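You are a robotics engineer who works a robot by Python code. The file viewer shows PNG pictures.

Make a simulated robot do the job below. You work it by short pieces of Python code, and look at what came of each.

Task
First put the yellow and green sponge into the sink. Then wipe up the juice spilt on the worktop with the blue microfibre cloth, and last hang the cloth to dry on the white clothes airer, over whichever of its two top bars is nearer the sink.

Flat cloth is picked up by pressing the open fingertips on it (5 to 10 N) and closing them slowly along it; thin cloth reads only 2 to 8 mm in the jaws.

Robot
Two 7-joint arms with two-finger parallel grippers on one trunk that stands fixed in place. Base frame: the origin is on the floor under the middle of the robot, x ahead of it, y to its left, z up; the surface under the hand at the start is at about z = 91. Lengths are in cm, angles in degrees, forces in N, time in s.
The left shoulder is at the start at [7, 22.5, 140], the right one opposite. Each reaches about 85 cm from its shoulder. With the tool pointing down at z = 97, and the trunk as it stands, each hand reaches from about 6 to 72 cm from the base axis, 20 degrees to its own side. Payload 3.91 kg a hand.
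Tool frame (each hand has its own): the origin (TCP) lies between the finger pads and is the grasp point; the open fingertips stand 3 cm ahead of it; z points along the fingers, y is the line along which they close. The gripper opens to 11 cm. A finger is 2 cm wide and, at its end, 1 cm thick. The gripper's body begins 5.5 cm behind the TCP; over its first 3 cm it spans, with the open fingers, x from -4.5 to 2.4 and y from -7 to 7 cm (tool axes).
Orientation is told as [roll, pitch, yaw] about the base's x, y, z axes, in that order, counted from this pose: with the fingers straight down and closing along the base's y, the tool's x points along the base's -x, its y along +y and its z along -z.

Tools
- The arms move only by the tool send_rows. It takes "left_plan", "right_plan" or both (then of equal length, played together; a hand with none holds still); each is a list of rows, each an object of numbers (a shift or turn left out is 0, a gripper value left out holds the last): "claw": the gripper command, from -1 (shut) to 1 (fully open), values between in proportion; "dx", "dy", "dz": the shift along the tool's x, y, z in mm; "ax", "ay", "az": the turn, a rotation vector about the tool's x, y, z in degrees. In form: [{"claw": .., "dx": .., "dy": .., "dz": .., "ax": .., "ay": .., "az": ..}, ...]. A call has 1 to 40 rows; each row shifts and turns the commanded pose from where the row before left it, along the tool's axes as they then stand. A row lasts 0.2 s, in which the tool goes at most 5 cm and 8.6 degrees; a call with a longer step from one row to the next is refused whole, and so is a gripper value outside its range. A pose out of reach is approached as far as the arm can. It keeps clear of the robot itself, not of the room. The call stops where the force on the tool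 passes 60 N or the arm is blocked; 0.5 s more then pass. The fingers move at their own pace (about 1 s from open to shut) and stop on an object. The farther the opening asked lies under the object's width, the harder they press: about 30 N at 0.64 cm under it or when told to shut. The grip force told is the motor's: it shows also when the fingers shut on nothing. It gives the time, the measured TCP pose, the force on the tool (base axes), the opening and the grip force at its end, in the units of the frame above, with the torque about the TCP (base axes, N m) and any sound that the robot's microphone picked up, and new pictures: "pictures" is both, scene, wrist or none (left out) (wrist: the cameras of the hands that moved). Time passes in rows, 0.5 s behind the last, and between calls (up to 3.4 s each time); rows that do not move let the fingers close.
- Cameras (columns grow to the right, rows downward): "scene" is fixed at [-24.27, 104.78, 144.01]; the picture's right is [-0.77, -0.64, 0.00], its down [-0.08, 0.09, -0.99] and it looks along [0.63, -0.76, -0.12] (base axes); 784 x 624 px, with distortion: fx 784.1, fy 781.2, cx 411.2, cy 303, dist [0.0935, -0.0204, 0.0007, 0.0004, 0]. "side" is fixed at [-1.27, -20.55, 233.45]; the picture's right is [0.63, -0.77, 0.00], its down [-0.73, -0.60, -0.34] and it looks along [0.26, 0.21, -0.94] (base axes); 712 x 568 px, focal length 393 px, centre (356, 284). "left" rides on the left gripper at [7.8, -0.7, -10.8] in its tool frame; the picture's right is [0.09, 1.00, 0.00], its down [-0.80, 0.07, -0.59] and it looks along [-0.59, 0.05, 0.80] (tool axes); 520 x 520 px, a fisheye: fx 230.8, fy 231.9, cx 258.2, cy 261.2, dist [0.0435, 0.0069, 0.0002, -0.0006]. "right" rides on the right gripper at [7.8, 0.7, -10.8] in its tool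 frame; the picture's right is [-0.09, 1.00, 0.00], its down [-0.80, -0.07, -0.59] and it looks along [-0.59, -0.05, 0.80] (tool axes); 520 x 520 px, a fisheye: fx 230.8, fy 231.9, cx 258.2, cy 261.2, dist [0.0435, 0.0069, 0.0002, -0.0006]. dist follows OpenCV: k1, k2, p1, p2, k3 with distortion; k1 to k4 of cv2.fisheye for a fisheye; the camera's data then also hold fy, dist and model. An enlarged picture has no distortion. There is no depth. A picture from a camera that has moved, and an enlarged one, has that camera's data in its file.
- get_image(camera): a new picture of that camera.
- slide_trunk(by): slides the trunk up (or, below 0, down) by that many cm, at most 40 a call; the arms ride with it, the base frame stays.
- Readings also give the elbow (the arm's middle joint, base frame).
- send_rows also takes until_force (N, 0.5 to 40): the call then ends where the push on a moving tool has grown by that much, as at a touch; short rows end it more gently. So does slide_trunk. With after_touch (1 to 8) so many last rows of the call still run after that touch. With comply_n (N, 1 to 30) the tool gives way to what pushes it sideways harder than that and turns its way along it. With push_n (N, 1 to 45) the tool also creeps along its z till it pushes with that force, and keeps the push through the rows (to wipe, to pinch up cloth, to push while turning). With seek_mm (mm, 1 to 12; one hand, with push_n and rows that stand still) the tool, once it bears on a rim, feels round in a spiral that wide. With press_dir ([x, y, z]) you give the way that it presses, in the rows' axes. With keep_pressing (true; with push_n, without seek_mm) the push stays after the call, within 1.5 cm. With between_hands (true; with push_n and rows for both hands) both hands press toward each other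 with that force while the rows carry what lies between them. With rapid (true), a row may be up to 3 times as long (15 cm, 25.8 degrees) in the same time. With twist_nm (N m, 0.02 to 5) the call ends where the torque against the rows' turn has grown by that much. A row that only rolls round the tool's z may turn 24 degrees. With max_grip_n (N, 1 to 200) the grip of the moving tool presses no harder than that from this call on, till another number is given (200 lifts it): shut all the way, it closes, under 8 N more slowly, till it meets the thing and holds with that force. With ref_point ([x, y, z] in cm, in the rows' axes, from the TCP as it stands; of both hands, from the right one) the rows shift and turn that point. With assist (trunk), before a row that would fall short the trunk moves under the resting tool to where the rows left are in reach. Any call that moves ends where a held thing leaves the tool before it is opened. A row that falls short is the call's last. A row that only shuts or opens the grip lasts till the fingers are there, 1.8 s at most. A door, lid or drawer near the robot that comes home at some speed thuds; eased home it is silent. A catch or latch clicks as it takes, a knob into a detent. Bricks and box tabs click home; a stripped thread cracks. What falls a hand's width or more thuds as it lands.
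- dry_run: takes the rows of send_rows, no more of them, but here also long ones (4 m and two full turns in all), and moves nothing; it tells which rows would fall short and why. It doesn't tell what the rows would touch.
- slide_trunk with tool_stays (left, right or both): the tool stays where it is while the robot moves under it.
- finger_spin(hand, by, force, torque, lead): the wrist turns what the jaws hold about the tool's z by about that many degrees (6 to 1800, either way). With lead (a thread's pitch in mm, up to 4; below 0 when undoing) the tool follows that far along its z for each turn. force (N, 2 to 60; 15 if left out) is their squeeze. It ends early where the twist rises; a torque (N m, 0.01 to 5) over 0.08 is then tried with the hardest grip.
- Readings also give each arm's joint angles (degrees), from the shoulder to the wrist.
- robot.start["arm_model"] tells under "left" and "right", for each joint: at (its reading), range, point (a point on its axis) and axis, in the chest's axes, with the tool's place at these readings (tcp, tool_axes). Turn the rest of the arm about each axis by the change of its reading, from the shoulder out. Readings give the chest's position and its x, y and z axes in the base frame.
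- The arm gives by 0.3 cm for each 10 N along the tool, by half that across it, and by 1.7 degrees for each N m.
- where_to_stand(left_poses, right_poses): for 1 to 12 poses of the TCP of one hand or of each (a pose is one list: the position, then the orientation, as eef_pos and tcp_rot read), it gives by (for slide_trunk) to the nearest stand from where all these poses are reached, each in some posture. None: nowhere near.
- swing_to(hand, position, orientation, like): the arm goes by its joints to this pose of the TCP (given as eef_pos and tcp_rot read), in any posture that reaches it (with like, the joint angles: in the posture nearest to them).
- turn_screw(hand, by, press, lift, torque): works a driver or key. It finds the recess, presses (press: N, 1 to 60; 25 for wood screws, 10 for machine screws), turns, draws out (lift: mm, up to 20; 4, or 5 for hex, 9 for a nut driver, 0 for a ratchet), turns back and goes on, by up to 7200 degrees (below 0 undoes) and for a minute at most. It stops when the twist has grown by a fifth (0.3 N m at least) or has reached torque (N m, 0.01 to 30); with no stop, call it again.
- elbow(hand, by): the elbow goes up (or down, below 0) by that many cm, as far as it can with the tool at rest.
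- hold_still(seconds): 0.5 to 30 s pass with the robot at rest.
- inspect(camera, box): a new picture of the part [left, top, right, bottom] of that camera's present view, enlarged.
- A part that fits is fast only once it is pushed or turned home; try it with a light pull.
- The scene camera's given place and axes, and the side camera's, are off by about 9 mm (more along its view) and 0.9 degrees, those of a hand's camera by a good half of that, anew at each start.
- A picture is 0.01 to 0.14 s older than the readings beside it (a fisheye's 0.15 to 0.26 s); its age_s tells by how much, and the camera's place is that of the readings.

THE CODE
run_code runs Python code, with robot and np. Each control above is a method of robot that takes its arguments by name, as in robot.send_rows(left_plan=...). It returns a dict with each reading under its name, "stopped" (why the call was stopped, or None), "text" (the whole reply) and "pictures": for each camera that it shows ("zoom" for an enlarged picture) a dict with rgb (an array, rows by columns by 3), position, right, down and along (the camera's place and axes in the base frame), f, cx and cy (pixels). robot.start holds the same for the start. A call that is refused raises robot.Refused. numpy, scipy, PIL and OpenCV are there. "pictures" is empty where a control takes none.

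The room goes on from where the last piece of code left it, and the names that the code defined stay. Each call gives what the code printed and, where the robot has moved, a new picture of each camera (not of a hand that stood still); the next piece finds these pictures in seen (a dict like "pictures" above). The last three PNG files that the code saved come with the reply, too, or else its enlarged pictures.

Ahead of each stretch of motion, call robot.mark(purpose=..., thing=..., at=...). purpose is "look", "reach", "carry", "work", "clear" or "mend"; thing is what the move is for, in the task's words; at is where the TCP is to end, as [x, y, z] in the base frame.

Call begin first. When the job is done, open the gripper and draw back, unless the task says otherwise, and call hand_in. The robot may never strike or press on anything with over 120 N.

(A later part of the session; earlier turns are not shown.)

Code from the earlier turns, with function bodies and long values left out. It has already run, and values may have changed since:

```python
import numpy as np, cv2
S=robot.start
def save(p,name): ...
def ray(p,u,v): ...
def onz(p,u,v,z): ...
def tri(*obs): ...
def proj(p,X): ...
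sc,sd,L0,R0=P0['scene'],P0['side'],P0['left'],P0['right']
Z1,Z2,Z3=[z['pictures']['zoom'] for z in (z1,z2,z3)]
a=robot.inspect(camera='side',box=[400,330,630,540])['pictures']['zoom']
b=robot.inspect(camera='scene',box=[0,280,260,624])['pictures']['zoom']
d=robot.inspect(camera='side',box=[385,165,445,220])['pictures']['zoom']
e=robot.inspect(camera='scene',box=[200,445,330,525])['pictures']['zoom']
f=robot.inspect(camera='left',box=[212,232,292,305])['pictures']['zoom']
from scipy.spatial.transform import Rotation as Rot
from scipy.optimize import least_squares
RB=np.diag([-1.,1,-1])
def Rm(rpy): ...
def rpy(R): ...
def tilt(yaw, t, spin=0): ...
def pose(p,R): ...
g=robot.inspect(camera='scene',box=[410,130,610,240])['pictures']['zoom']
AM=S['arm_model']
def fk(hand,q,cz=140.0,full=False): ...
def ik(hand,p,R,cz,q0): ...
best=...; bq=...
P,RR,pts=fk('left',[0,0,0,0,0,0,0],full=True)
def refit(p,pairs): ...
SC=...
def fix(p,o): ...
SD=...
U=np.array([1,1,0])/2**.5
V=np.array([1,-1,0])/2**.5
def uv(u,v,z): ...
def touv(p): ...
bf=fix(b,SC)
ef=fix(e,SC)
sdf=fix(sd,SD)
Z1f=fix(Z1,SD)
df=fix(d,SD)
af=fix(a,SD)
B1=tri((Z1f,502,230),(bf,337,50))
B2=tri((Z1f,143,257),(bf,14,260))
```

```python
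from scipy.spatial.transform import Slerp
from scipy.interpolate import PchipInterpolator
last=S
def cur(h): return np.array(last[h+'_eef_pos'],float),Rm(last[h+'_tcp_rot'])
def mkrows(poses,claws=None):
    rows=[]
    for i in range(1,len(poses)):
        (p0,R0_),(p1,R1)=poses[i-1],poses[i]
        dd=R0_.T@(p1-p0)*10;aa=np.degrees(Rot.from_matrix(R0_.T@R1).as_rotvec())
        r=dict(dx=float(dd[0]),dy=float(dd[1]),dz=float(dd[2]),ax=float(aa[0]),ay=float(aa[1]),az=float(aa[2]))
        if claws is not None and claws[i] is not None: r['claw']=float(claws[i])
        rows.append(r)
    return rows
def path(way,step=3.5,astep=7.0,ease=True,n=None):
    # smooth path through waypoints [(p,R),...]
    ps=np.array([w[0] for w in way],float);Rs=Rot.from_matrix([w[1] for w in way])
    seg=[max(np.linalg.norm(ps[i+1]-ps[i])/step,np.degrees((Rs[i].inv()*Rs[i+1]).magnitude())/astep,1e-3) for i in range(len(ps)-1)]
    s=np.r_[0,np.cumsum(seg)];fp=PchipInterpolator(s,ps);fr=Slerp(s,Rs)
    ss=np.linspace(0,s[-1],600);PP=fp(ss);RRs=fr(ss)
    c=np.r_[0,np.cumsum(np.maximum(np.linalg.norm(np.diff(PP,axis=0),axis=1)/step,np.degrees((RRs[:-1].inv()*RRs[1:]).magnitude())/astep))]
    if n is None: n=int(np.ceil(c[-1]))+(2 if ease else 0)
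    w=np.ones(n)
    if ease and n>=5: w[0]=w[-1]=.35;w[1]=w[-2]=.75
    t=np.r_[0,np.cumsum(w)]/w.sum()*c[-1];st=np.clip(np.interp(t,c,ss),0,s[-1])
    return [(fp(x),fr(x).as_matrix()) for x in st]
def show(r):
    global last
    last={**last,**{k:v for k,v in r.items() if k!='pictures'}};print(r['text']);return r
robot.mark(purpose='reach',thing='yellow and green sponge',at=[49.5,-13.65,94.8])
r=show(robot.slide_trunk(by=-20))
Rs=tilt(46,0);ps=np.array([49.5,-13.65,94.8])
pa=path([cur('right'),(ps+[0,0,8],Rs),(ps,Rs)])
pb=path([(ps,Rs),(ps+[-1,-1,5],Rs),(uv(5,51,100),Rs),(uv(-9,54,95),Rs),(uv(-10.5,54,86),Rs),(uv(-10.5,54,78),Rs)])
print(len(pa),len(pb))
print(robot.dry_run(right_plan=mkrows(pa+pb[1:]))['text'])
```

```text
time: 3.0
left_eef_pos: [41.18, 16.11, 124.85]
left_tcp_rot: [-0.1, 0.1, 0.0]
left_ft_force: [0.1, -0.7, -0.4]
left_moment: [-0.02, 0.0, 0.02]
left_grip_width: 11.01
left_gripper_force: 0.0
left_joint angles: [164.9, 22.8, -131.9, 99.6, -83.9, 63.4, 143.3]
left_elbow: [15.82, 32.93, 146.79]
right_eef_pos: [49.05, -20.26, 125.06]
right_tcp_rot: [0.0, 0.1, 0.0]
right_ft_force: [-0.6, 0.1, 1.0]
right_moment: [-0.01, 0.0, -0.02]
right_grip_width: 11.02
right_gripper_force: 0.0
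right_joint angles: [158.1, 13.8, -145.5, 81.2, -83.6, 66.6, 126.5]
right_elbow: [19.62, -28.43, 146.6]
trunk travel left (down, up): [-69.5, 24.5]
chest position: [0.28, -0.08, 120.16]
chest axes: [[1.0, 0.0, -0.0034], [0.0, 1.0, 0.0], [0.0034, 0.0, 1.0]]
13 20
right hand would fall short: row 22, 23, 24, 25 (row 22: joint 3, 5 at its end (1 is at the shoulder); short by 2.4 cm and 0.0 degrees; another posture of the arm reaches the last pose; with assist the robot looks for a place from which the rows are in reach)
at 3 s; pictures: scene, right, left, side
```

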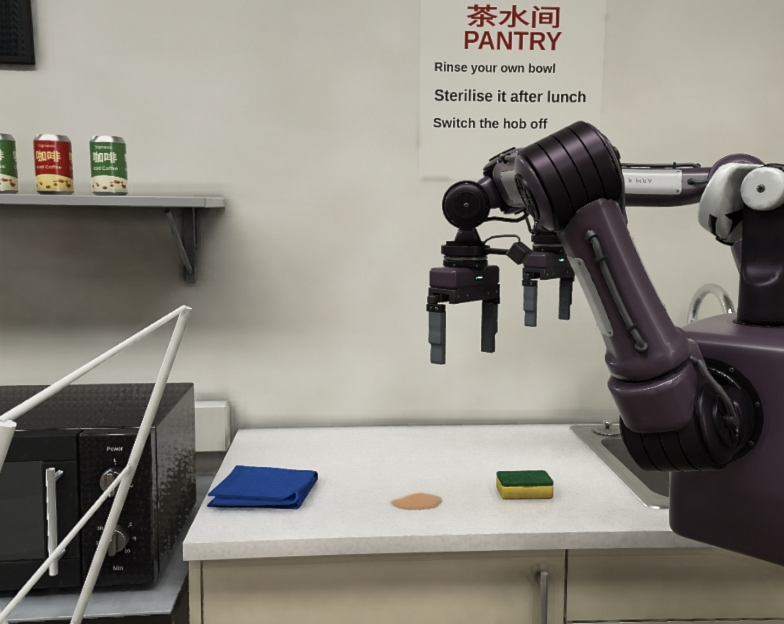

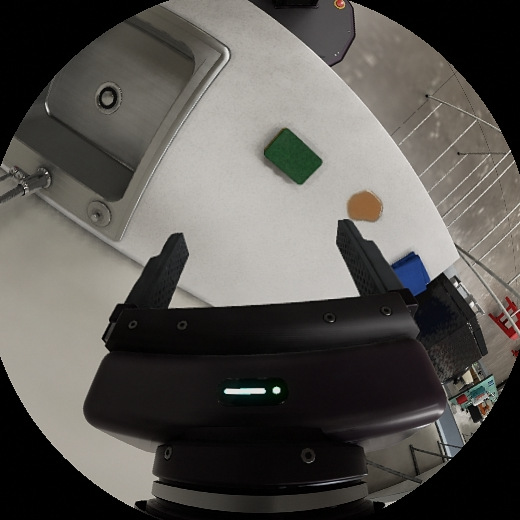

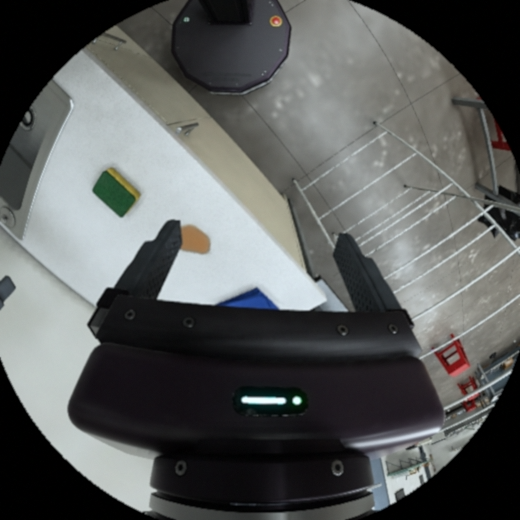

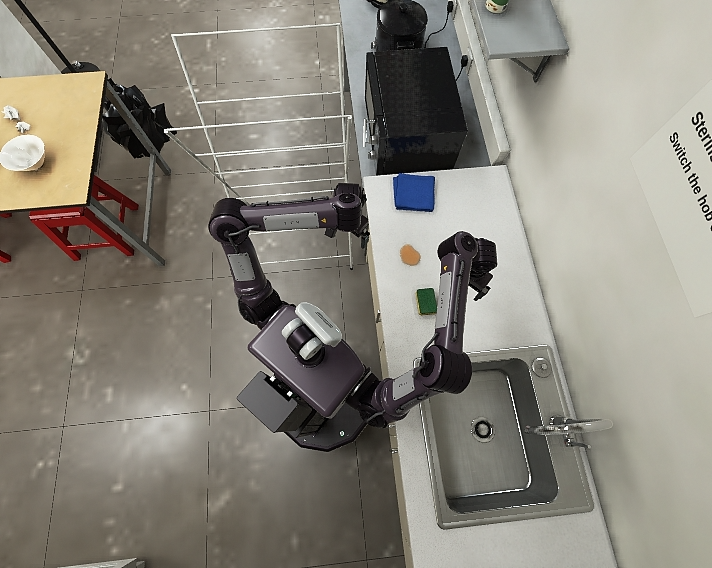

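```python
R1_=seen['right'];L1_=seen['left']
zr1=robot.inspect(camera='right',box=[250,110,340,200])['pictures']['zoom']
m=(zr1['rgb'][...,1].astype(int)-zr1['rgb'][...,0]>12)&(zr1['rgb'][...,0]<110)
ys,xs=np.nonzero(m);pts=np.array([onz(zr1,x,y,94)[:2] for x,y in zip(xs[::20],ys[::20])],np.float32);print(cv2.minAreaRect(pts))
for yaw in (46,20,0):
  for vv in (57,60,62):
    Re=tilt(yaw,0)
    pb=path([(ps,Rs),(ps+[0,-1.5,4.5],Rs),(uv(6,vv-1.5,99),tilt((46+yaw)/2,0)),(uv(-8,vv,94),Re),(uv(-9.5,vv-1,86),Re),(uv(-10,vv-3,78),Re)])
    print(yaw,vv,robot.dry_run(right_plan=mkrows(pa+pb[1:]))['text'][:150])
```

```text
((49.74287414550781, -13.72755241394043), (9.452073097229004, 6.440474033355713), 45.544620513916016)
46 57 right hand would fall short: row 23, 24, 25 (row 23: joint 3, 5 at its end (1 is at the shoulder); short by 2.1 cm and 0.0 degrees; another posture of
46 60 right hand would fall short: row 24, 25 (row 24: joint 3, 5 at its end (1 is at the shoulder); short by 3.4 cm and 0.0 degrees; another posture of the
46 62 right hand would fall short: row 25, 26 (row 25: joint 3, 5 at its end (1 is at the shoulder); short by 2.2 cm and 0.0 degrees; another posture of the
20 57 right hand would fall short: row 23, 24, 25 (row 23: joint 3, 5 at its end (1 is at the shoulder); short by 2.1 cm and 2.0 degrees; another posture of
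20 60 right hand would fall short: row 24, 25 (row 24: joint 3, 5 at its end (1 is at the shoulder); short by 3.4 cm and 2.0 degrees; another posture of the
20 62 right hand would fall short: row 25, 26 (row 25: joint 3, 5 at its end (1 is at the shoulder); short by 2.2 cm and 2.0 degrees; another posture of the
0 57 right hand would fall short: row 23, 24, 25 (row 23: joint 3, 5 at its end (1 is at the shoulder); short by 2.2 cm and 3.0 degrees; another posture of
0 60 right hand would fall short: row 24, 25 (row 24: joint 3, 5 at its end (1 is at the shoulder); short by 3.5 cm and 4.0 degrees; another posture of the
0 62 right hand would fall short: row 25, 26 (row 25: joint 3, 5 at its end (1 is at the shoulder); short by 2.3 cm and 3.0 degrees; another posture of the
at 3 s; pictures: scene, side, 037_zoom.png
```

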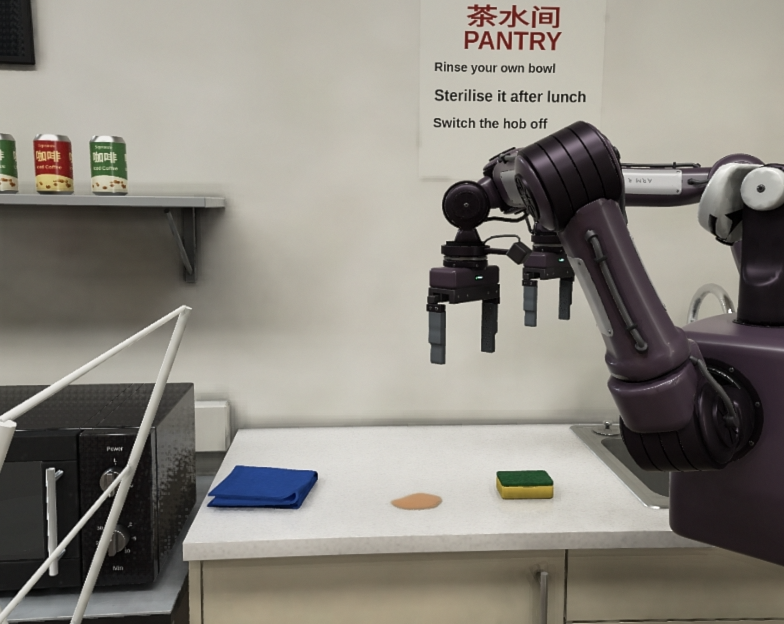

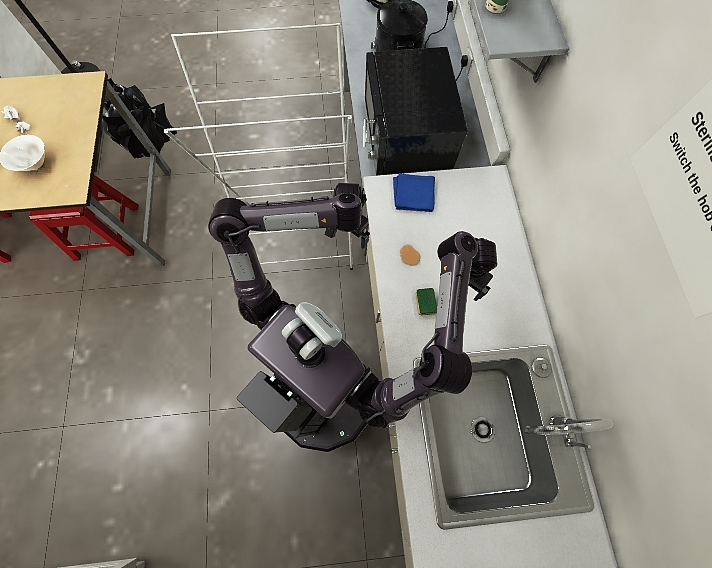

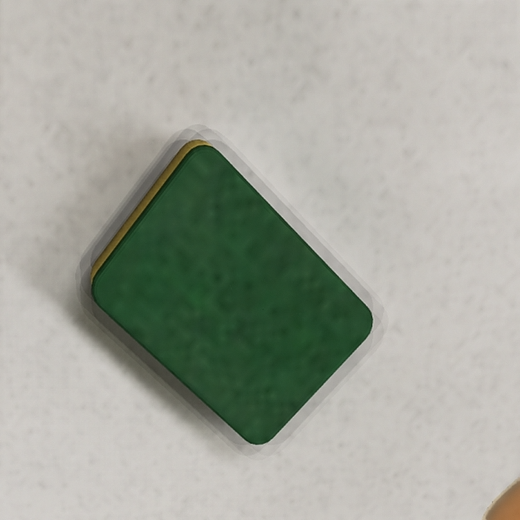

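```python
ps=np.array([49.65,-13.7,94.8]);Rs=tilt(45.5,0)
pa=path([cur('right'),(ps+[0,0,8],Rs),(ps,Rs)])
def lean(R,dirv,deg):
    # lean the fingers towards horizontal direction dirv
    axis=np.cross([0,0,-1.],dirv);axis/=np.linalg.norm(axis)
    return Rot.from_rotvec(axis*np.radians(deg)).as_matrix()@R
for nm,dv in [('-U',-U),('+V',V),('-V',-V),('-U+V',V-U),('+U',U)]:
  for t in (12,25):
    vv=57
    Rl=lean(Rs,dv,t)
    pb=path([(ps,Rs),(ps+[0,-1.5,4.5],Rs),(uv(5,vv-2,98.5),lean(Rs,dv,t*.7)),(uv(-9,vv,93),Rl),(uv(-11,vv,86),lean(Rs,dv,t*.7)),(uv(-11,vv-1,78),Rs)])
    print(nm,t,robot.dry_run(right_plan=mkrows(pa+pb[1:]))['text'][:130])
```

```text
-U 12 right hand would fall short: row 22, 23, 24 (row 22: joint 3, 5 at its end (1 is at the shoulder); short by 2.7 cm and 1.0 degrees
-U 25 right hand would fall short: row 21, 22, 23, 24 (row 21: joint 3, 5 at its end (1 is at the shoulder); short by 1.7 cm and 1.0 deg
+V 12 right hand would fall short: row 22, 23, 24 (row 22: joint 3, 5 at its end (1 is at the shoulder); short by 2.7 cm and 1.0 degrees
+V 25 right hand would fall short: row 22, 23, 24 (row 22: joint 3, 5 at its end (1 is at the shoulder); short by 3.5 cm and 1.0 degrees
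-V 12 right hand would fall short: row 22, 23, 24 (row 22: joint 3, 5 at its end (1 is at the shoulder); short by 2.2 cm and 0.0 degrees
-V 25 right hand would fall short: row 22, 23, 24 (row 22: joint 3, 5 at its end (1 is at the shoulder); short by 3.2 cm and 1.0 degrees
-U+V 12 right hand would fall short: row 22, 23, 24 (row 22: joint 3, 5 at its end (1 is at the shoulder); short by 2.4 cm and 0.0 degrees
-U+V 25 right hand would fall short: row 22, 23, 24 (row 22: joint 3, 5 at its end (1 is at the shoulder); short by 3.5 cm and 2.0 degrees
+U 12 right hand would fall short: row 22, 23, 24, 25 (row 22: joint 3, 5 at its end (1 is at the shoulder); short by 3.0 cm and 1.0 deg
+U 25 every row is in reach
at 3 s; pictures: scene, side
```

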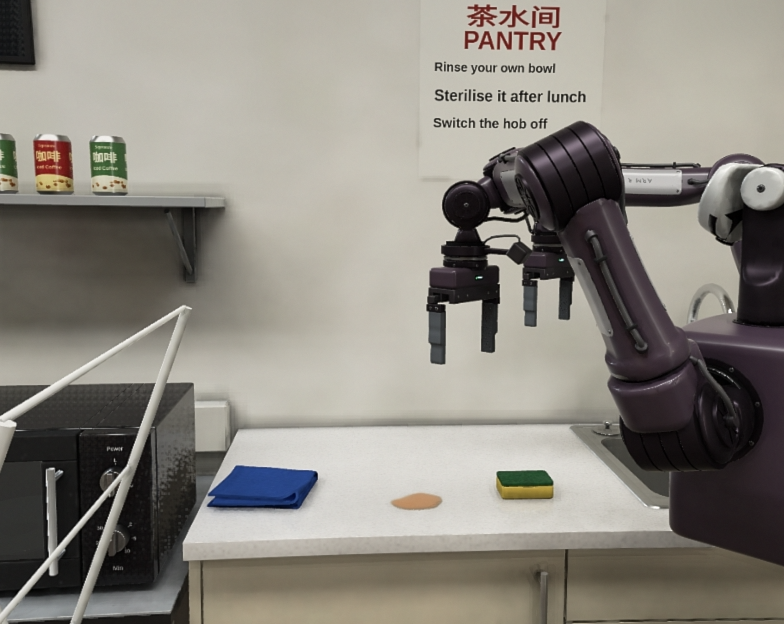

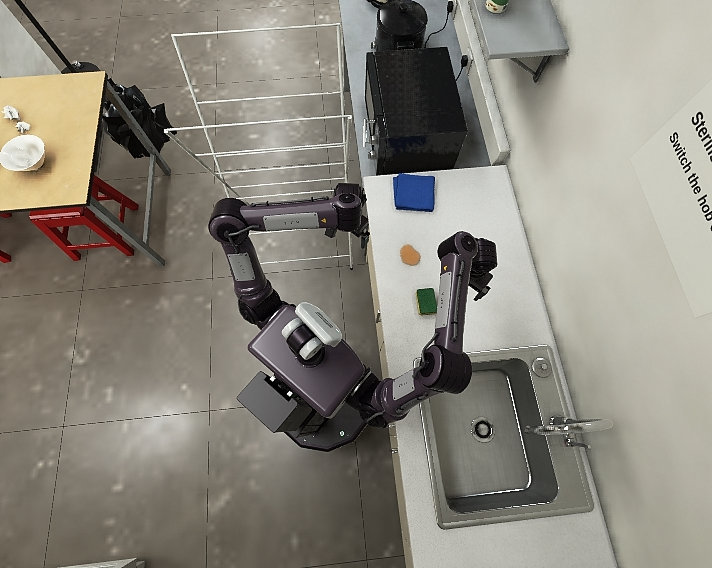

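```python
def ikfix(hand,p,R,cz,q0,j,val):
    rg=np.array(AM[hand]['range']);q0=np.clip(q0,rg[:,0]+.5,rg[:,1]-.5)
    def f(q):
        P,RR=fk(hand,q,cz)
        return np.r_[P-p,Rot.from_matrix(RR@R.T).as_rotvec()*30,(q[j]-val)*0.3]
    r=least_squares(f,q0,bounds=(rg[:,0],rg[:,1]),max_nfev=40)
    return r.x,np.linalg.norm(r.fun)
for nm,p in [('pre',ps+[0,0,8]),('sponge',ps),('rim',uv(5,55,98.5)),('in',uv(-9,57,93)),('bottom',uv(-11,56,77.5))]:
    q=np.array([130,40,-140,100,-50,30,110.])
    for j3 in (-145,-125,-105,-85,-65,-45):
        q,er=ikfix('right',p,Rs,120,q,2,j3)
        pts=fk('right',q,120,True)[2]
        print(nm,q.round(),round(er,2),'elbow',touv(pts[3]).round(),'j5',touv(pts[4]).round())
```

```text
pre [ 141.   16. -145.  102.  -44.   40.  123.] 0.0 elbow [ -2.  40. 142.] j5 [ 23.  41. 128.]
pre [ 128.   26. -125.   98.  -69.   31.  112.] 0.0 elbow [ -3.  45. 136.] j5 [ 24.  41. 128.]
pre [ 114.   31. -107.   96.  -84.   20.  107.] 0.59 elbow [ -4.  48. 130.] j5 [ 24.  42. 129.]
pre [107.  37. -98. 100. -84.  13. 108.] 5.19 elbow [ -6.  50. 127.] j5 [ 22.  43. 128.]
pre [ 97.  43. -87. 103. -84.   6. 106.] 9.53 elbow [ -8.  51. 123.] j5 [ 20.  45. 126.]
pre [ 82.  50. -71. 108. -84.  -2. 101.] 13.38 elbow [-12.  51. 118.] j5 [ 16.  47. 124.]
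sponge [ 130.   16. -145.  102.  -43.   30.  124.] 0.0 elbow [  1.  42. 137.] j5 [ 23.  42. 120.]
sponge [ 117.   27. -125.   98.  -65.   21.  113.] 0.0 elbow [ -2.  47. 131.] j5 [ 24.  42. 121.]
sponge [ 103.   32. -105.   95.  -81.   10.  107.] 0.0 elbow [ -3.  49. 125.] j5 [ 25.  44. 121.]
sponge [ 93.  37. -93.  96. -84.   2. 104.] 3.43 elbow [ -5.  50. 121.] j5 [ 23.  45. 120.]
sponge [ 81.  42. -81.  99. -84.  -5. 100.] 7.49 elbow [ -8.  51. 117.] j5 [ 21.  47. 119.]
sponge [ 66.  46. -65. 103. -84. -14.  94.] 11.04 elbow [-11.  50. 112.] j5 [ 17.  49. 117.]
rim [ 142.   63. -145.  112.  -76.   17.   85.] 0.0 elbow [-22.  47. 131.] j5 [  5.  53. 125.]
rim [ 127.   68. -126.  110.  -84.   12.   83.] 0.69 elbow [-23.  48. 127.] j5 [  5.  53. 124.]
rim [ 112.   73. -110.  111.  -84.    6.   81.] 3.68 elbow [-24.  48. 123.] j5 [  4.  54. 123.]
rim [ 92.  79. -89. 113. -84.   1.  79.] 5.56 elbow [-26.  47. 120.] j5 [  1.  54. 122.]
rim [ 71.  84. -68. 117. -84.  -0.  77.] 6.54 elbow [-28.  45. 119.] j5 [ -1.  53. 121.]
rim [ 51.  87. -46. 119. -84.   0.  76.] 7.04 elbow [-30.  44. 119.] j5 [ -3.  53. 122.]
in [ 139.   88. -146.  106.  -84.   -0.   61.] 3.85 elbow [-30.  44. 120.] j5 [ -6.  59. 117.]
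in [ 119.   95. -123.  109.  -84.   -4.   59.] 3.53 elbow [-32.  42. 119.] j5 [ -9.  58. 117.]
in [ 100.   98. -103.  112.  -84.   -3.   59.] 2.48 elbow [-33.  41. 119.] j5 [-10.  57. 118.]
in [ 80.  98. -84. 113. -84.  -0.  60.] 1.41 elbow [-34.  41. 121.] j5 [-10.  56. 119.]
in [ 60.  98. -65. 113. -84.   2.  61.] 0.47 elbow [-33.  41. 122.] j5 [ -9.  57. 119.]
in [ 39.  99. -45. 113. -82.   4.  62.] 0.0 elbow [-33.  41. 123.] j5 [ -9.  57. 119.]
bottom [ 114.   92. -145.  103.  -59.   -8.   54.] 0.0 elbow [-32.  43. 119.] j5 [-12.  57. 104.]
bottom [  93.   91. -125.  103.  -59.   -7.   55.] 0.0 elbow [-31.  43. 119.] j5 [-12.  57. 104.]
bottom [  72.   91. -105.  104.  -58.   -7.   55.] 0.0 elbow [-31.  43. 119.] j5 [-12.  57. 104.]
bottom [ 52.  91. -85. 104. -58.  -7.  55.] 0.0 elbow [-31.  43. 119.] j5 [-11.  57. 104.]
bottom [ 32.  91. -65. 104. -57.  -6.  55.] 0.0 elbow [-31.  43. 119.] j5 [-11.  57. 104.]
bottom [ 11.  92. -45. 104. -57.  -6.  56.] 0.0 elbow [-31.  43. 120.] j5 [-11.  57. 104.]
at 3 s; pictures: none, as the robot has not moved
```

```python
import itertools
ok=[]
for yaw,(nm,dv),t,vv,zz in itertools.product((45.5,0),[('+V',V),('U+V',U+V),('U+2V',U+2*V)],(12,22,30),(58,62,65),(91,)):
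    Re=tilt(yaw,0);Rh=tilt((45.5+yaw)/2,0)
    pb=path([(ps,Rs),(ps+[0.5,-1.5,3],Rs),(uv(4,vv-2,97.3),lean(Rh,dv,t*.8)),(uv(-5.5,vv,96),lean(Re,dv,t)),(uv(-9,vv,89),lean(Re,dv,t*.8)),(uv(-10.5,vv-2,78),Re)])
    tx=robot.dry_run(right_plan=mkrows(pa+pb[1:]))['text']
    print(yaw,nm,t,vv,tx[28:120] if 'short' in tx else tx)
```

```text
45.5 +V 12 58  row 21, 22, 23 (row 21: joint 3, 5 at its end (1 is at the shoulder); short by 0.5 cm and 0
45.5 +V 12 62  row 23, 24 (row 23: joint 3, 5 at its end (1 is at the shoulder); short by 1.9 cm and 0.0 d
45.5 +V 12 65  row 24 (row 24: joint 3, 5 at its end (1 is at the shoulder); short by 1.1 cm and 0.0 degre
45.5 +V 22 58  row 21, 22, 23 (row 21: joint 3, 5 at its end (1 is at the shoulder); short by 0.8 cm and 0
45.5 +V 22 62  row 23, 24 (row 23: joint 3, 5 at its end (1 is at the shoulder); short by 2.2 cm and 1.0 d
45.5 +V 22 65 every row is in reach
45.5 +V 30 58  row 22, 23, 24 (row 22: joint 3, 5 at its end (1 is at the shoulder); short by 2.8 cm and 2
45.5 +V 30 62  row 23 (row 23: joint 3, 5 at its end (1 is at the shoulder); short by 2.8 cm and 2.0 degre
45.5 +V 30 65 every row is in reach
45.5 U+V 12 58  row 21, 22, 23 (row 21: joint 3, 5 at its end (1 is at the shoulder); short by 0.9 cm and 0
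45.5 U+V 12 62  row 23, 24 (row 23: joint 3, 5 at its end (1 is at the shoulder); short by 2.3 cm and 1.0 d
45.5 U+V 12 65 every row is in reach
45.5 U+V 22 58 every row is in reach
45.5 U+V 22 62 every row is in reach
45.5 U+V 22 65 every row is in reach
45.5 U+V 30 58 every row is in reach
45.5 U+V 30 62 every row is in reach
45.5 U+V 30 65 every row is in reach
45.5 U+2V 12 58  row 21, 22, 23 (row 21: joint 3, 5 at its end (1 is at the shoulder); short by 0.8 cm and 0
45.5 U+2V 12 62  row 23, 24 (row 23: joint 3, 5 at its end (1 is at the shoulder); short by 2.1 cm and 1.0 d
45.5 U+2V 12 65 every row is in reach
45.5 U+2V 22 58 every row is in reach
45.5 U+2V 22 62 every row is in reach
45.5 U+2V 22 65 every row is in reach
45.5 U+2V 30 58 every row is in reach
45.5 U+2V 30 62 every row is in reach
45.5 U+2V 30 65 every row is in reach
0 +V 12 58  row 22, 23, 24 (row 22: joint 3, 5 at its end (1 is at the shoulder); short by 2.2 cm and 4
0 +V 12 62  row 23, 24 (row 23: joint 3, 5 at its end (1 is at the shoulder); short by 1.9 cm and 5.0 d
0 +V 12 65  row 25 (row 25: joint 3, 5 at its end (1 is at the shoulder); short by 1.0 cm and 1.0 degre
0 +V 22 58  row 22, 23, 24 (row 22: joint 3, 5 at its end (1 is at the shoulder); short by 2.6 cm and 6
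0 +V 22 62  row 23, 24 (row 23: joint 3, 5 at its end (1 is at the shoulder); short by 2.2 cm and 5.0 d
0 +V 22 65 every row is in reach
0 +V 30 58  row 22, 23, 24 (row 22: joint 3, 5 at its end (1 is at the shoulder); short by 3.1 cm and 7
0 +V 30 62  row 23, 24 (row 23: joint 3, 5 at its end (1 is at the shoulder); short by 0.9 cm and 2.0 d
0 +V 30 65 every row is in reach
0 U+V 12 58  row 22, 23, 24 (row 22: joint 3, 5 at its end (1 is at the shoulder); short by 2.8 cm and 6
0 U+V 12 62  row 23, 24 (row 23: joint 3, 5 at its end (1 is at the shoulder); short by 2.3 cm and 6.0 d
0 U+V 12 65 every row is in reach
0 U+V 22 58 every row is in reach
0 U+V 22 62 every row is in reach
0 U+V 22 65 every row is in reach
0 U+V 30 58 every row is in reach
0 U+V 30 62 every row is in reach
0 U+V 30 65 every row is in reach
0 U+2V 12 58  row 22, 23, 24 (row 22: joint 3, 5 at its end (1 is at the shoulder); short by 2.6 cm and 6
0 U+2V 12 62  row 23, 24 (row 23: joint 3, 5 at its end (1 is at the shoulder); short by 2.1 cm and 5.0 d
0 U+2V 12 65 every row is in reach
0 U+2V 22 58 every row is in reach
0 U+2V 22 62 every row is in reach
0 U+2V 22 65 every row is in reach
0 U+2V 30 58 every row is in reach
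0 U+2V 30 62 every row is in reach
0 U+2V 30 65 every row is in reach
at 3 s; pictures: scene, side
```

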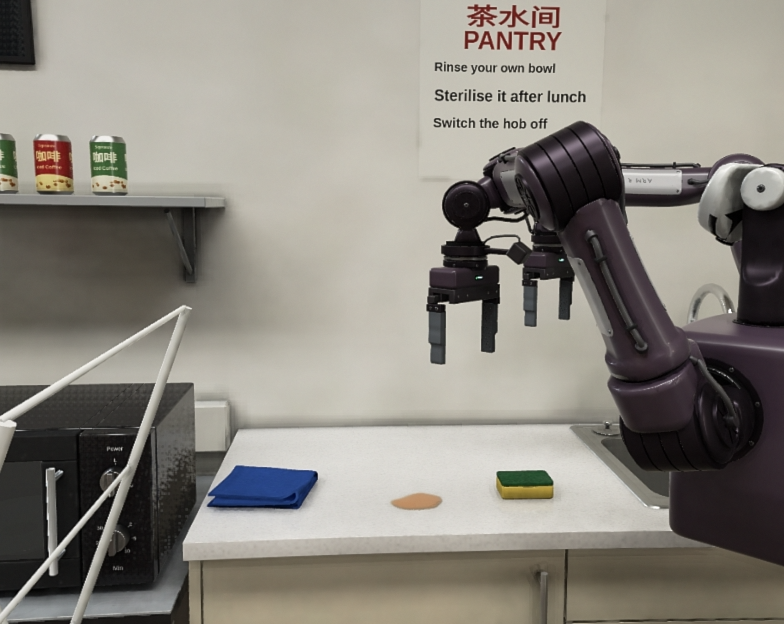

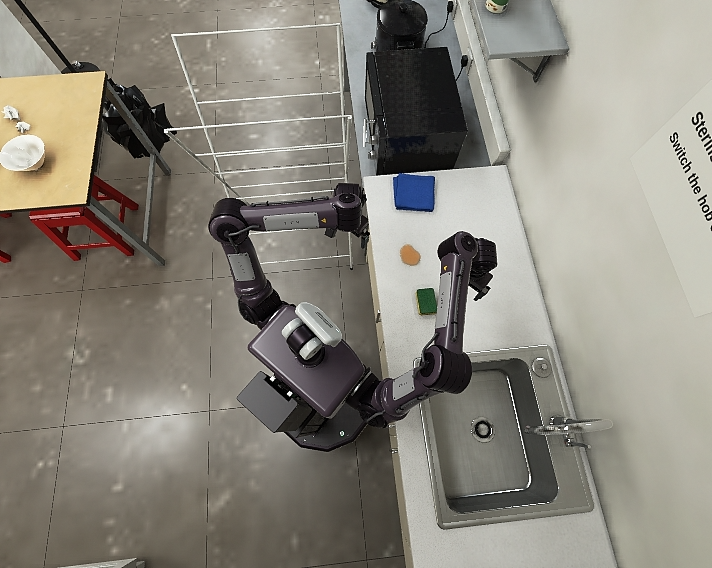

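```python
robot.mark(purpose='reach',thing='yellow and green sponge',at=list(map(float,ps)))
pa=path([cur('right'),(ps+[0,0,8],Rs),(ps,Rs)])
cl=[None]+[0.75]*(len(pa)-1)
r=show(robot.send_rows(right_plan=mkrows(pa,cl)))
```

```text
time: 6.4
left_eef_pos: [41.4, 16.19, 124.92]
left_tcp_rot: [-0.1, 0.1, 0.0]
left_ft_force: [0.1, -0.3, -0.2]
left_moment: [-0.05, -0.01, -0.03]
left_grip_width: 11.01
left_gripper_force: 0.1
left_joint angles: [165.0, 22.7, -132.0, 99.6, -84.0, 63.5, 143.2]
left_elbow: [15.2, 32.93, 147.1]
right_eef_pos: [49.77, -13.65, 94.87]
right_tcp_rot: [0.1, 0.1, 45.3]
right_ft_force: [0.0, 0.7, -0.2]
right_moment: [0.0, 0.02, -0.03]
right_grip_width: 9.61
right_gripper_force: 0.0
right_joint angles: [119.4, 26.0, -127.6, 99.8, -62.3, 21.9, 115.1]
right_elbow: [31.51, -34.35, 132.35]
right joints allow a turn about the tool's z of: [60.0, -290.0]
trunk travel left (down, up): [-69.5, 24.5]
chest position: [0.4, 0.03, 119.87]
chest axes: [[1.0, 0.0, -0.0039], [0.0, 1.0, 0.0], [0.0039, 0.0, 1.0]]
at 6 s; pictures: scene, right, side
```

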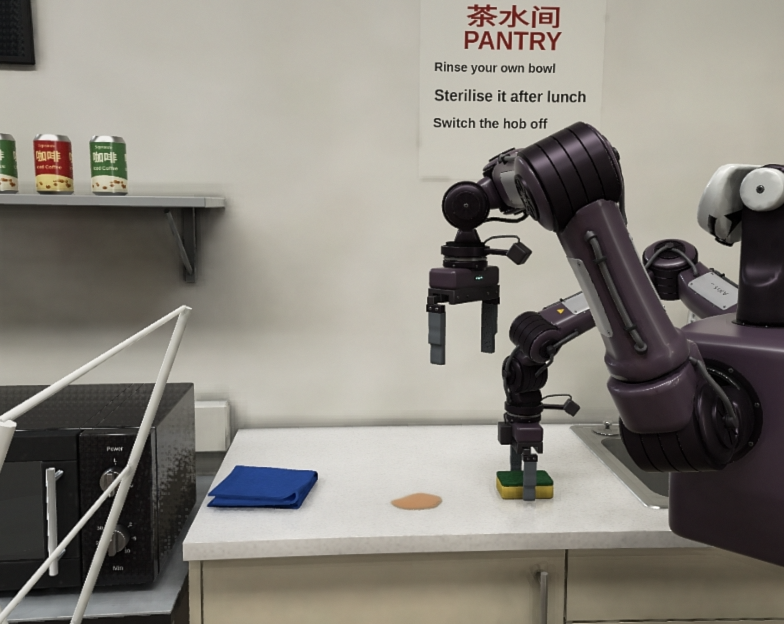

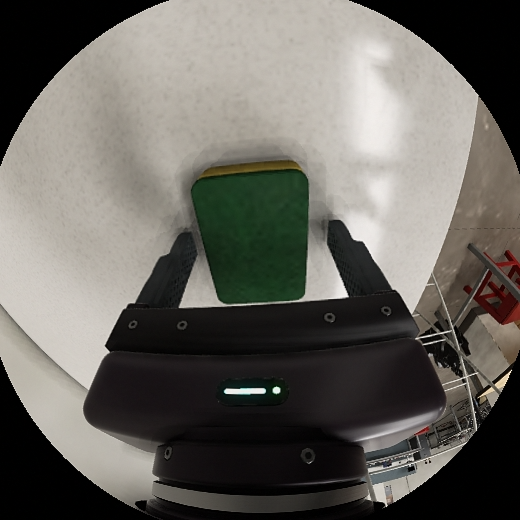

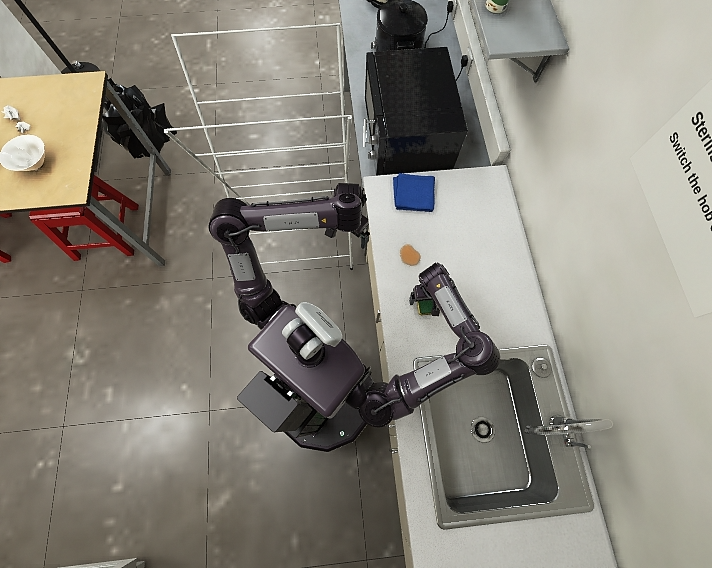

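```python
r=show(robot.send_rows(right_plan=[{'claw':-1}],max_grip_n=12))
print('drain',tri((af,268,269),(L0,66,110),(R0,141,97),(R1_,107,96)),tri((R0,141,97),(R1_,107,96)))
print('floor edge',[touv(onz(R1_,*q_,74)) for q_ in [(150,52),(135,100),(110,135),(90,135),(47,112)]])
vv=59;t=25;dv=U+V
p0,R0c=cur('right')
pb=path([(p0,R0c),(p0+[0.3,-1.2,3.2],Rs),(uv(4,vv-2,98.6),lean(Rs,dv,t*.8)),(uv(-5.5,vv,96.8),lean(Rs,dv,t)),(uv(-9.5,vv,89),lean(Rs,dv,t*.8)),(uv(-11,vv-3,79.5),Rs)],step=3.2,astep=5)
print(len(pb),robot.dry_run(right_plan=mkrows(pb))['text'])
for p,R in pb:
    cs=[p+R@np.array([x,y,3.9]) for x in(-4.7,4.7) for y in(-3.2,3.2)];cs=np.array([touv(c_) for c_ in cs])
    print(touv(p),'low',cs[:,2].min().round(1),'umax',cs[:,0].max().round(1),'wrist-spout',np.linalg.norm(touv(p-19*R[:,2])-[-21.5,64,112.5]).round(1))
```

```text
time: 10.3
left_eef_pos: [41.38, 16.17, 124.92]
left_tcp_rot: [-0.1, 0.1, 0.0]
left_ft_force: [-0.3, 1.3, 0.5]
left_mean force: [0.0, 0.0, -0.01]
left_moment: [0.01, 0.0, 0.01]
left_grip_width: 11.01
left_gripper_force: 0.1
left_joint angles: [164.9, 22.7, -132.0, 99.6, -84.0, 63.5, 143.2]
left_elbow: [15.2, 32.93, 147.1]
right_eef_pos: [49.57, -13.81, 94.91]
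right_tcp_rot: [0.2, -0.1, 45.3]
right_ft_force: [0.0, -0.5, 0.4]
right_mean force: [0.0, 0.01, 0.45]
right_moment: [0.03, 0.01, 0.03]
right_grip_width: 4.23
right_gripper_force: 8.1
right_joint angles: [119.4, 26.3, -127.3, 99.8, -62.5, 21.8, 114.8]
right_elbow: [31.44, -34.73, 132.51]
right joints allow a turn about the tool's z of: [60.0, -290.0]
trunk travel left (down, up): [-69.5, 24.5]
chest position: [0.37, 0.01, 119.87]
chest axes: [[1.0, 0.0, -0.0037], [0.0, 1.0, 0.0002], [0.0037, -0.0002, 1.0]]
drain (array([ 28.71, -59.24,  73.16]), [0.14, 0.28, 0.64, 0.26]) (array([ 29.79, -56.15,  78.51]), [0.19, 0.19])
floor edge [array([-16.51,  46.23,  74.  ]), array([-13.05,  58.76,  74.  ]), array([-15.15,  71.06,  74.  ]), array([-21.41,  74.57,  74.  ]), array([-40.27,  76.2 ,  74.  ])]
22 every row is in reach
[25.29 44.82 94.91] low 91.0 umax 30.0 wrist-spout 50.5
[25.19 45.08 95.94] low 92.0 umax 29.9 wrist-spout 50.4
[24.74 45.78 98.06] low 94.2 umax 29.5 wrist-spout 49.9
[22.37 47.64 98.31] low 94.1 umax 27.3 wrist-spout 46.6
[19.78 49.26 98.42] low 93.9 umax 24.8 wrist-spout 43.2
[17.12 50.78 98.49] low 93.8 umax 22.2 wrist-spout 39.9
[14.42 52.22 98.54] low 93.6 umax 19.6 wrist-spout 36.6
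[11.68 53.59 98.57] low 93.5 umax 17.0 wrist-spout 33.3
[ 8.92 54.91 98.59] low 93.3 umax 14.3 wrist-spout 30.0
[ 6.11 56.15 98.6 ] low 93.2 umax 11.6 wrist-spout 26.7
[ 3.26 57.26 98.59] low 93.0 umax 8.9 wrist-spout 23.4
[ 0.33 58.07 98.31] low 92.6 umax 6.0 wrist-spout 20.4
[-2.63 58.65 97.76] low 92.0 umax 3.1 wrist-spout 17.5
[-5.51 59.   96.8 ] low 90.9 umax 0.3 wrist-spout 14.9
[-7.44 59.21 94.48] low 88.7 umax -1.7 wrist-spout 13.4
[-8.67 59.28 91.68] low 86.0 umax -3.0 wrist-spout 12.9
[-9.55 58.95 88.8 ] low 83.3 umax -4.0 wrist-spout 13.4
[-10.13  58.34  86.36] low 81.2 umax -4.8 wrist-spout 14.4
[-10.62  57.7   84.02] low 79.2 umax -5.5 wrist-spout 15.6
[-10.93  56.97  81.79] low 77.4 umax -6.0 wrist-spout 17.2
[-11.01  56.33  80.21] low 76.1 umax -6.2 wrist-spout 18.5
[-11.   56.   79.5] low 75.6 umax -6.3 wrist-spout 19.2
at 10 s; pictures: scene, right, side
```

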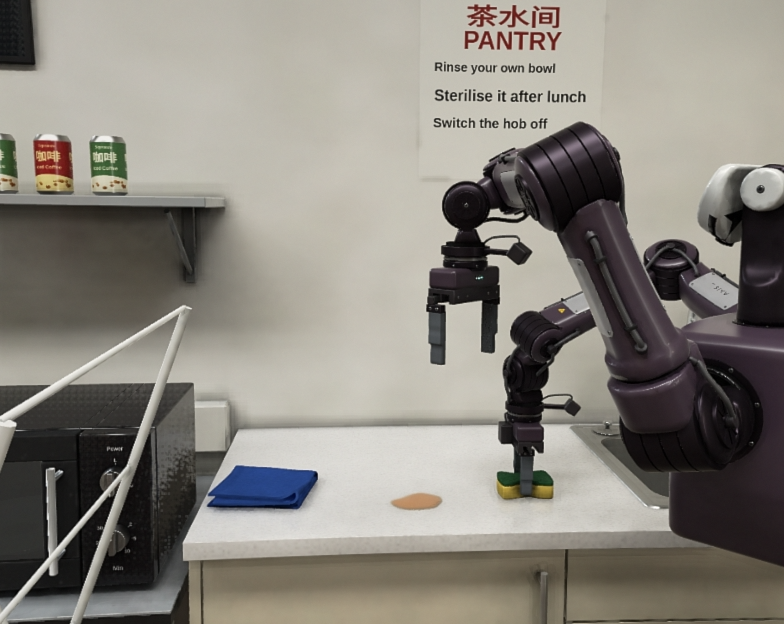

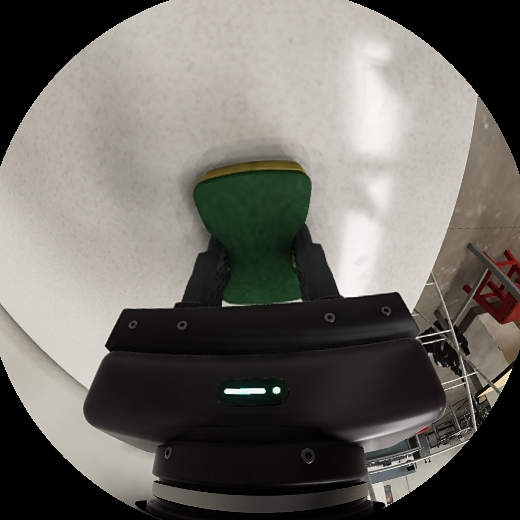

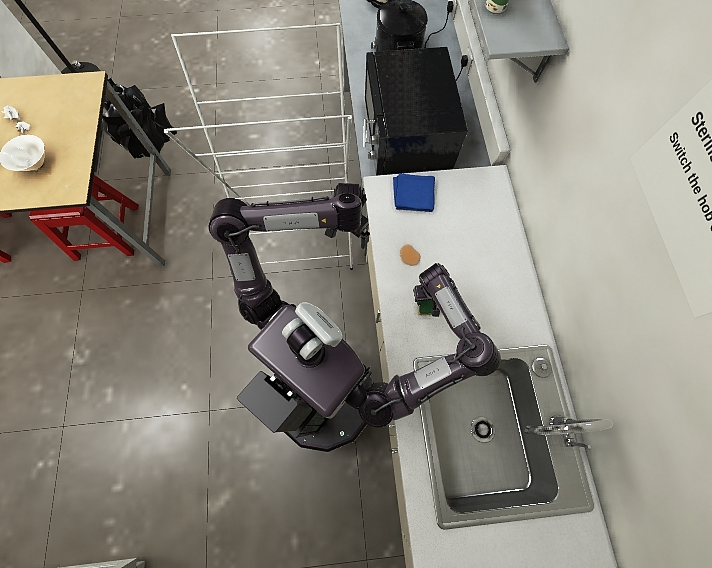

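```python
rim=[touv(onz(R1_,*q_,91)) for q_ in [(190,70),(168,112),(145,158)]];print(rim)
assert all(-2<x[0]<3 for x in rim)
pb=path([(p0,R0c),(p0+[0.3,-1.2,3.2],Rs),(uv(4,vv-2,98.8),lean(Rs,dv,t*.8)),(uv(-6,vv,97.2),lean(Rs,dv,t)),(uv(-9.7,vv-.5,89),lean(Rs,dv,t*.8)),(uv(-11,vv-3,79.5),Rs)],step=3.2,astep=5)
tx=robot.dry_run(right_plan=mkrows(pb))['text'];print(tx);assert 'every' in tx
robot.mark(purpose='carry',thing='yellow and green sponge',at=list(map(float,uv(-11,56,77.3))))
r=show(robot.send_rows(right_plan=mkrows(pb)))
```

```text
[array([ 0.88, 44.15, 91.  ]), array([ 1.92, 52.8 , 91.  ]), array([ 2.6 , 63.22, 91.  ])]
every row is in reach
time: 14.9
left_eef_pos: [41.34, 16.08, 124.84]
left_tcp_rot: [-0.1, 0.1, 0.0]
left_ft_force: [-0.4, -0.6, -0.5]
left_moment: [-0.02, -0.02, -0.02]
left_grip_width: 11.01
left_gripper_force: 0.0
left_joint angles: [164.9, 22.6, -132.3, 99.4, -83.8, 63.6, 143.1]
left_elbow: [15.55, 32.57, 146.78]
right_eef_pos: [31.85, -47.39, 79.5]
right_tcp_rot: [-0.1, 0.3, 45.8]
right_ft_force: [-0.2, 0.2, -0.1]
right_moment: [0.0, 0.02, 0.02]
right_grip_width: 3.78
right_gripper_force: 8.0
right_joint angles: [94.8, 94.2, -121.9, 106.4, -64.0, -8.1, 54.8]
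right_elbow: [6.66, -52.17, 118.7]
right joints allow a turn about the tool's z of: [110.0, -220.0]
trunk travel left (down, up): [-69.5, 24.5]
chest position: [0.37, -0.23, 119.92]
chest axes: [[1.0, 0.0, -0.0029], [0.0, 1.0, 0.0015], [0.0029, -0.0016, 1.0]]
at 15 s; pictures: scene, right, side
```

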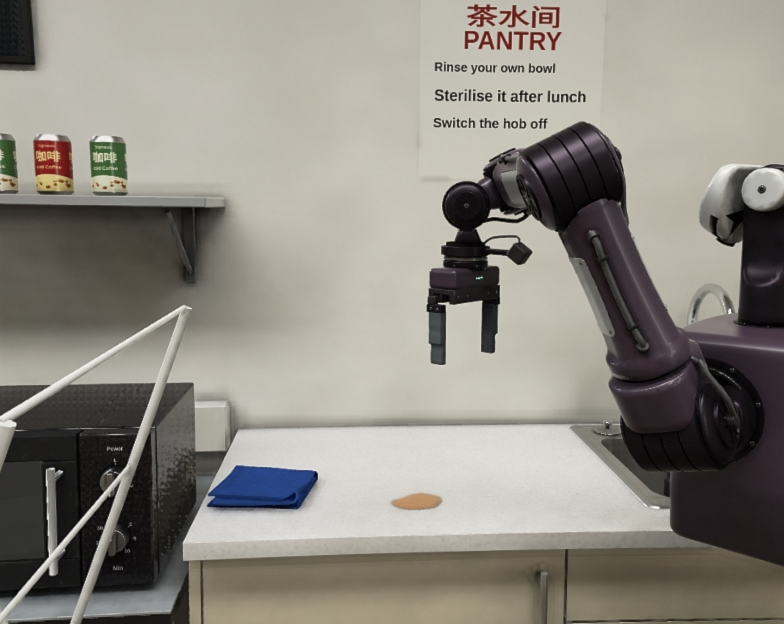

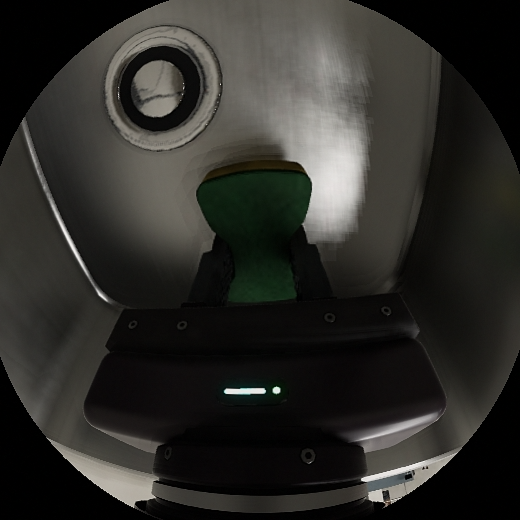

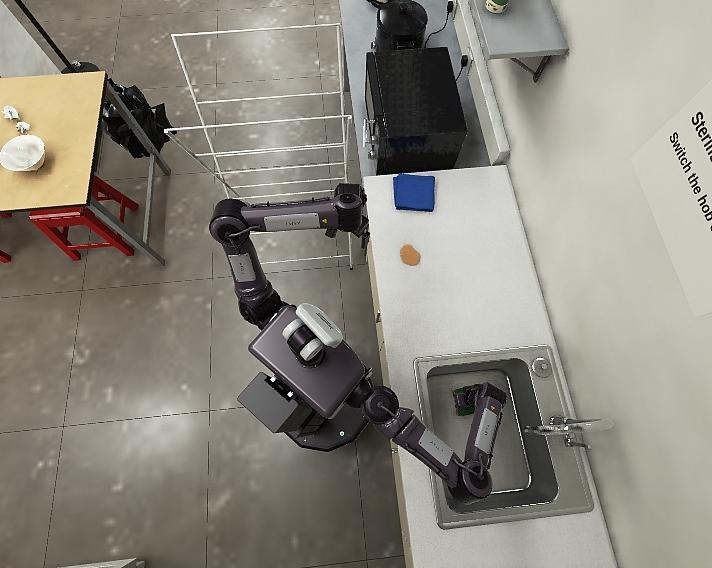

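```python
R2_=seen['right']
print('drain',tri((af,268,269),(R1_,107,96),(R2_,163,88)))
r=show(robot.send_rows(right_plan=[{'dz':5}]*6,until_force=2.5))
```

```text
drain (array([ 28.55, -59.16,  73.41]), [0.16, 0.17, 0.33])
time: 16.4
left_eef_pos: [41.36, 16.04, 124.83]
left_tcp_rot: [0.0, 0.1, 0.0]
left_ft_force: [-0.5, 0.0, 0.1]
left_moment: [0.0, -0.02, 0.02]
left_grip_width: 11.01
left_gripper_force: 0.0
left_joint angles: [164.9, 22.6, -132.3, 99.3, -83.8, 63.6, 143.0]
left_elbow: [15.62, 32.49, 146.77]
right_eef_pos: [32.01, -47.35, 77.98]
right_tcp_rot: [-0.2, -0.2, 45.7]
right_ft_force: [-0.1, -0.2, 0.9]
right_moment: [0.01, -0.01, -0.03]
right_grip_width: 3.4
right_gripper_force: 9.4
right_joint angles: [92.5, 92.5, -123.1, 104.8, -59.9, -7.8, 54.5]
right_elbow: [7.72, -52.33, 118.54]
right joints allow a turn about the tool's z of: [110.0, -220.0]
trunk travel left (down, up): [-69.4, 24.6]
chest position: [0.37, -0.24, 119.91]
chest axes: [[1.0, 0.0, -0.0028], [0.0, 1.0, 0.0017], [0.0028, -0.0017, 1.0]]
stopped in row 5 (right hand): the force on the tool changed by as much as was asked; the commanded pose now lies on the row's line, as far along as the tool got
at 16 s; pictures: scene, right, side
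```

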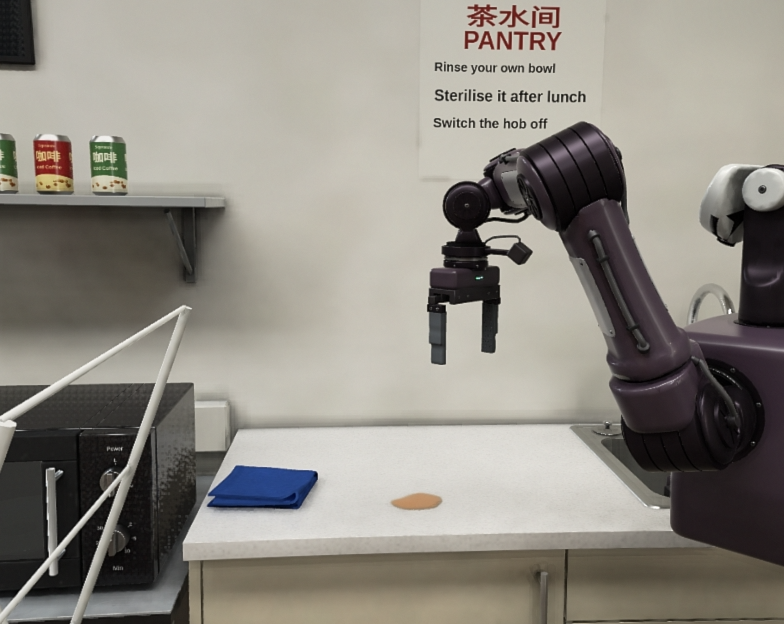

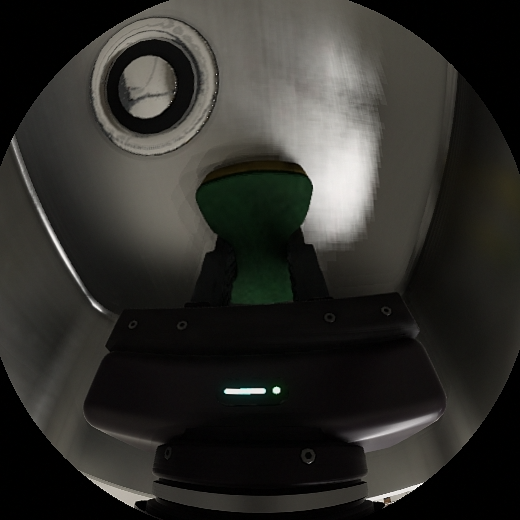

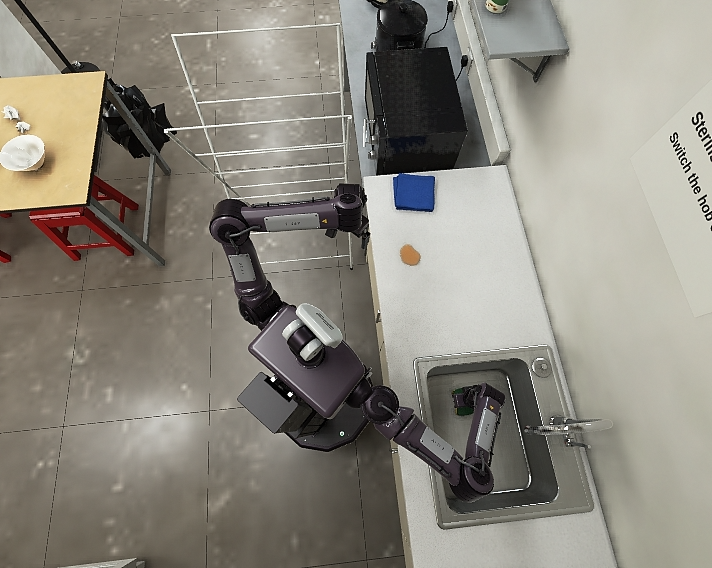

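```python
robot.mark(purpose='clear',thing='yellow and green sponge',at=list(map(float,uv(8,57,103))))
r=show(robot.send_rows(right_plan=[{'claw':0.65}]))
p0,R0c=cur('right')
wr=[(p0,R0c),(p0+[0,0,4],Rs),(uv(-9.7,58.5,89),lean(Rs,dv,20)),(uv(-5.5,59,97.2),lean(Rs,dv,25)),(uv(8,57,103),lean(Rs,dv,15))]
pr=path(wr,step=3.2,astep=6);print(len(pr),robot.dry_run(right_plan=mkrows(pr))['text'])
for tl,x in [(30,80.2),(35,79.9),(35,81),(38,79.8)]:
    Rc=tilt(-15,tl)
    pl=path([cur('left'),(np.array([74,18.5,107]),Rc),(np.array([x,18.2,99.5]),Rc),(np.array([x,18.2,94.3]),Rc)])
    print(tl,x,len(pl),robot.dry_run(left_plan=mkrows(pl))['text'])
```

```text
time: 18.2
left_eef_pos: [41.33, 16.08, 124.84]
left_tcp_rot: [-0.1, 0.1, 0.0]
left_ft_force: [0.4, 0.5, 0.3]
left_mean force: [-0.18, -0.29, 0.18]
left_moment: [0.0, 0.02, 0.02]
left_grip_width: 11.01
left_gripper_force: 0.1
left_joint angles: [164.9, 22.6, -132.3, 99.4, -83.8, 63.6, 143.0]
left_elbow: [15.8, 32.92, 146.78]
right_eef_pos: [31.95, -47.33, 77.94]
right_tcp_rot: [0.0, -0.1, 45.6]
right_ft_force: [0.7, 0.3, 0.0]
right_mean force: [-0.04, -0.07, 0.21]
right_moment: [0.01, -0.01, 0.0]
right_grip_width: 9.04
right_gripper_force: 0.1
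right_joint angles: [92.5, 92.5, -123.0, 104.7, -60.1, -7.6, 54.6]
right_elbow: [7.72, -52.33, 118.54]
right joints allow a turn about the tool's z of: [110.0, -220.0]
trunk travel left (down, up): [-69.4, 24.6]
chest position: [0.36, -0.22, 119.92]
chest axes: [[1.0, 0.0, -0.0027], [0.0, 1.0, 0.0015], [0.0027, -0.0015, 1.0]]
16 every row is in reach
30 80.2 19 every row is in reach
35 79.9 19 every row is in reach
35 81 19 every row is in reach
38 79.8 19 every row is in reach
at 18 s; pictures: scene, right, side
```

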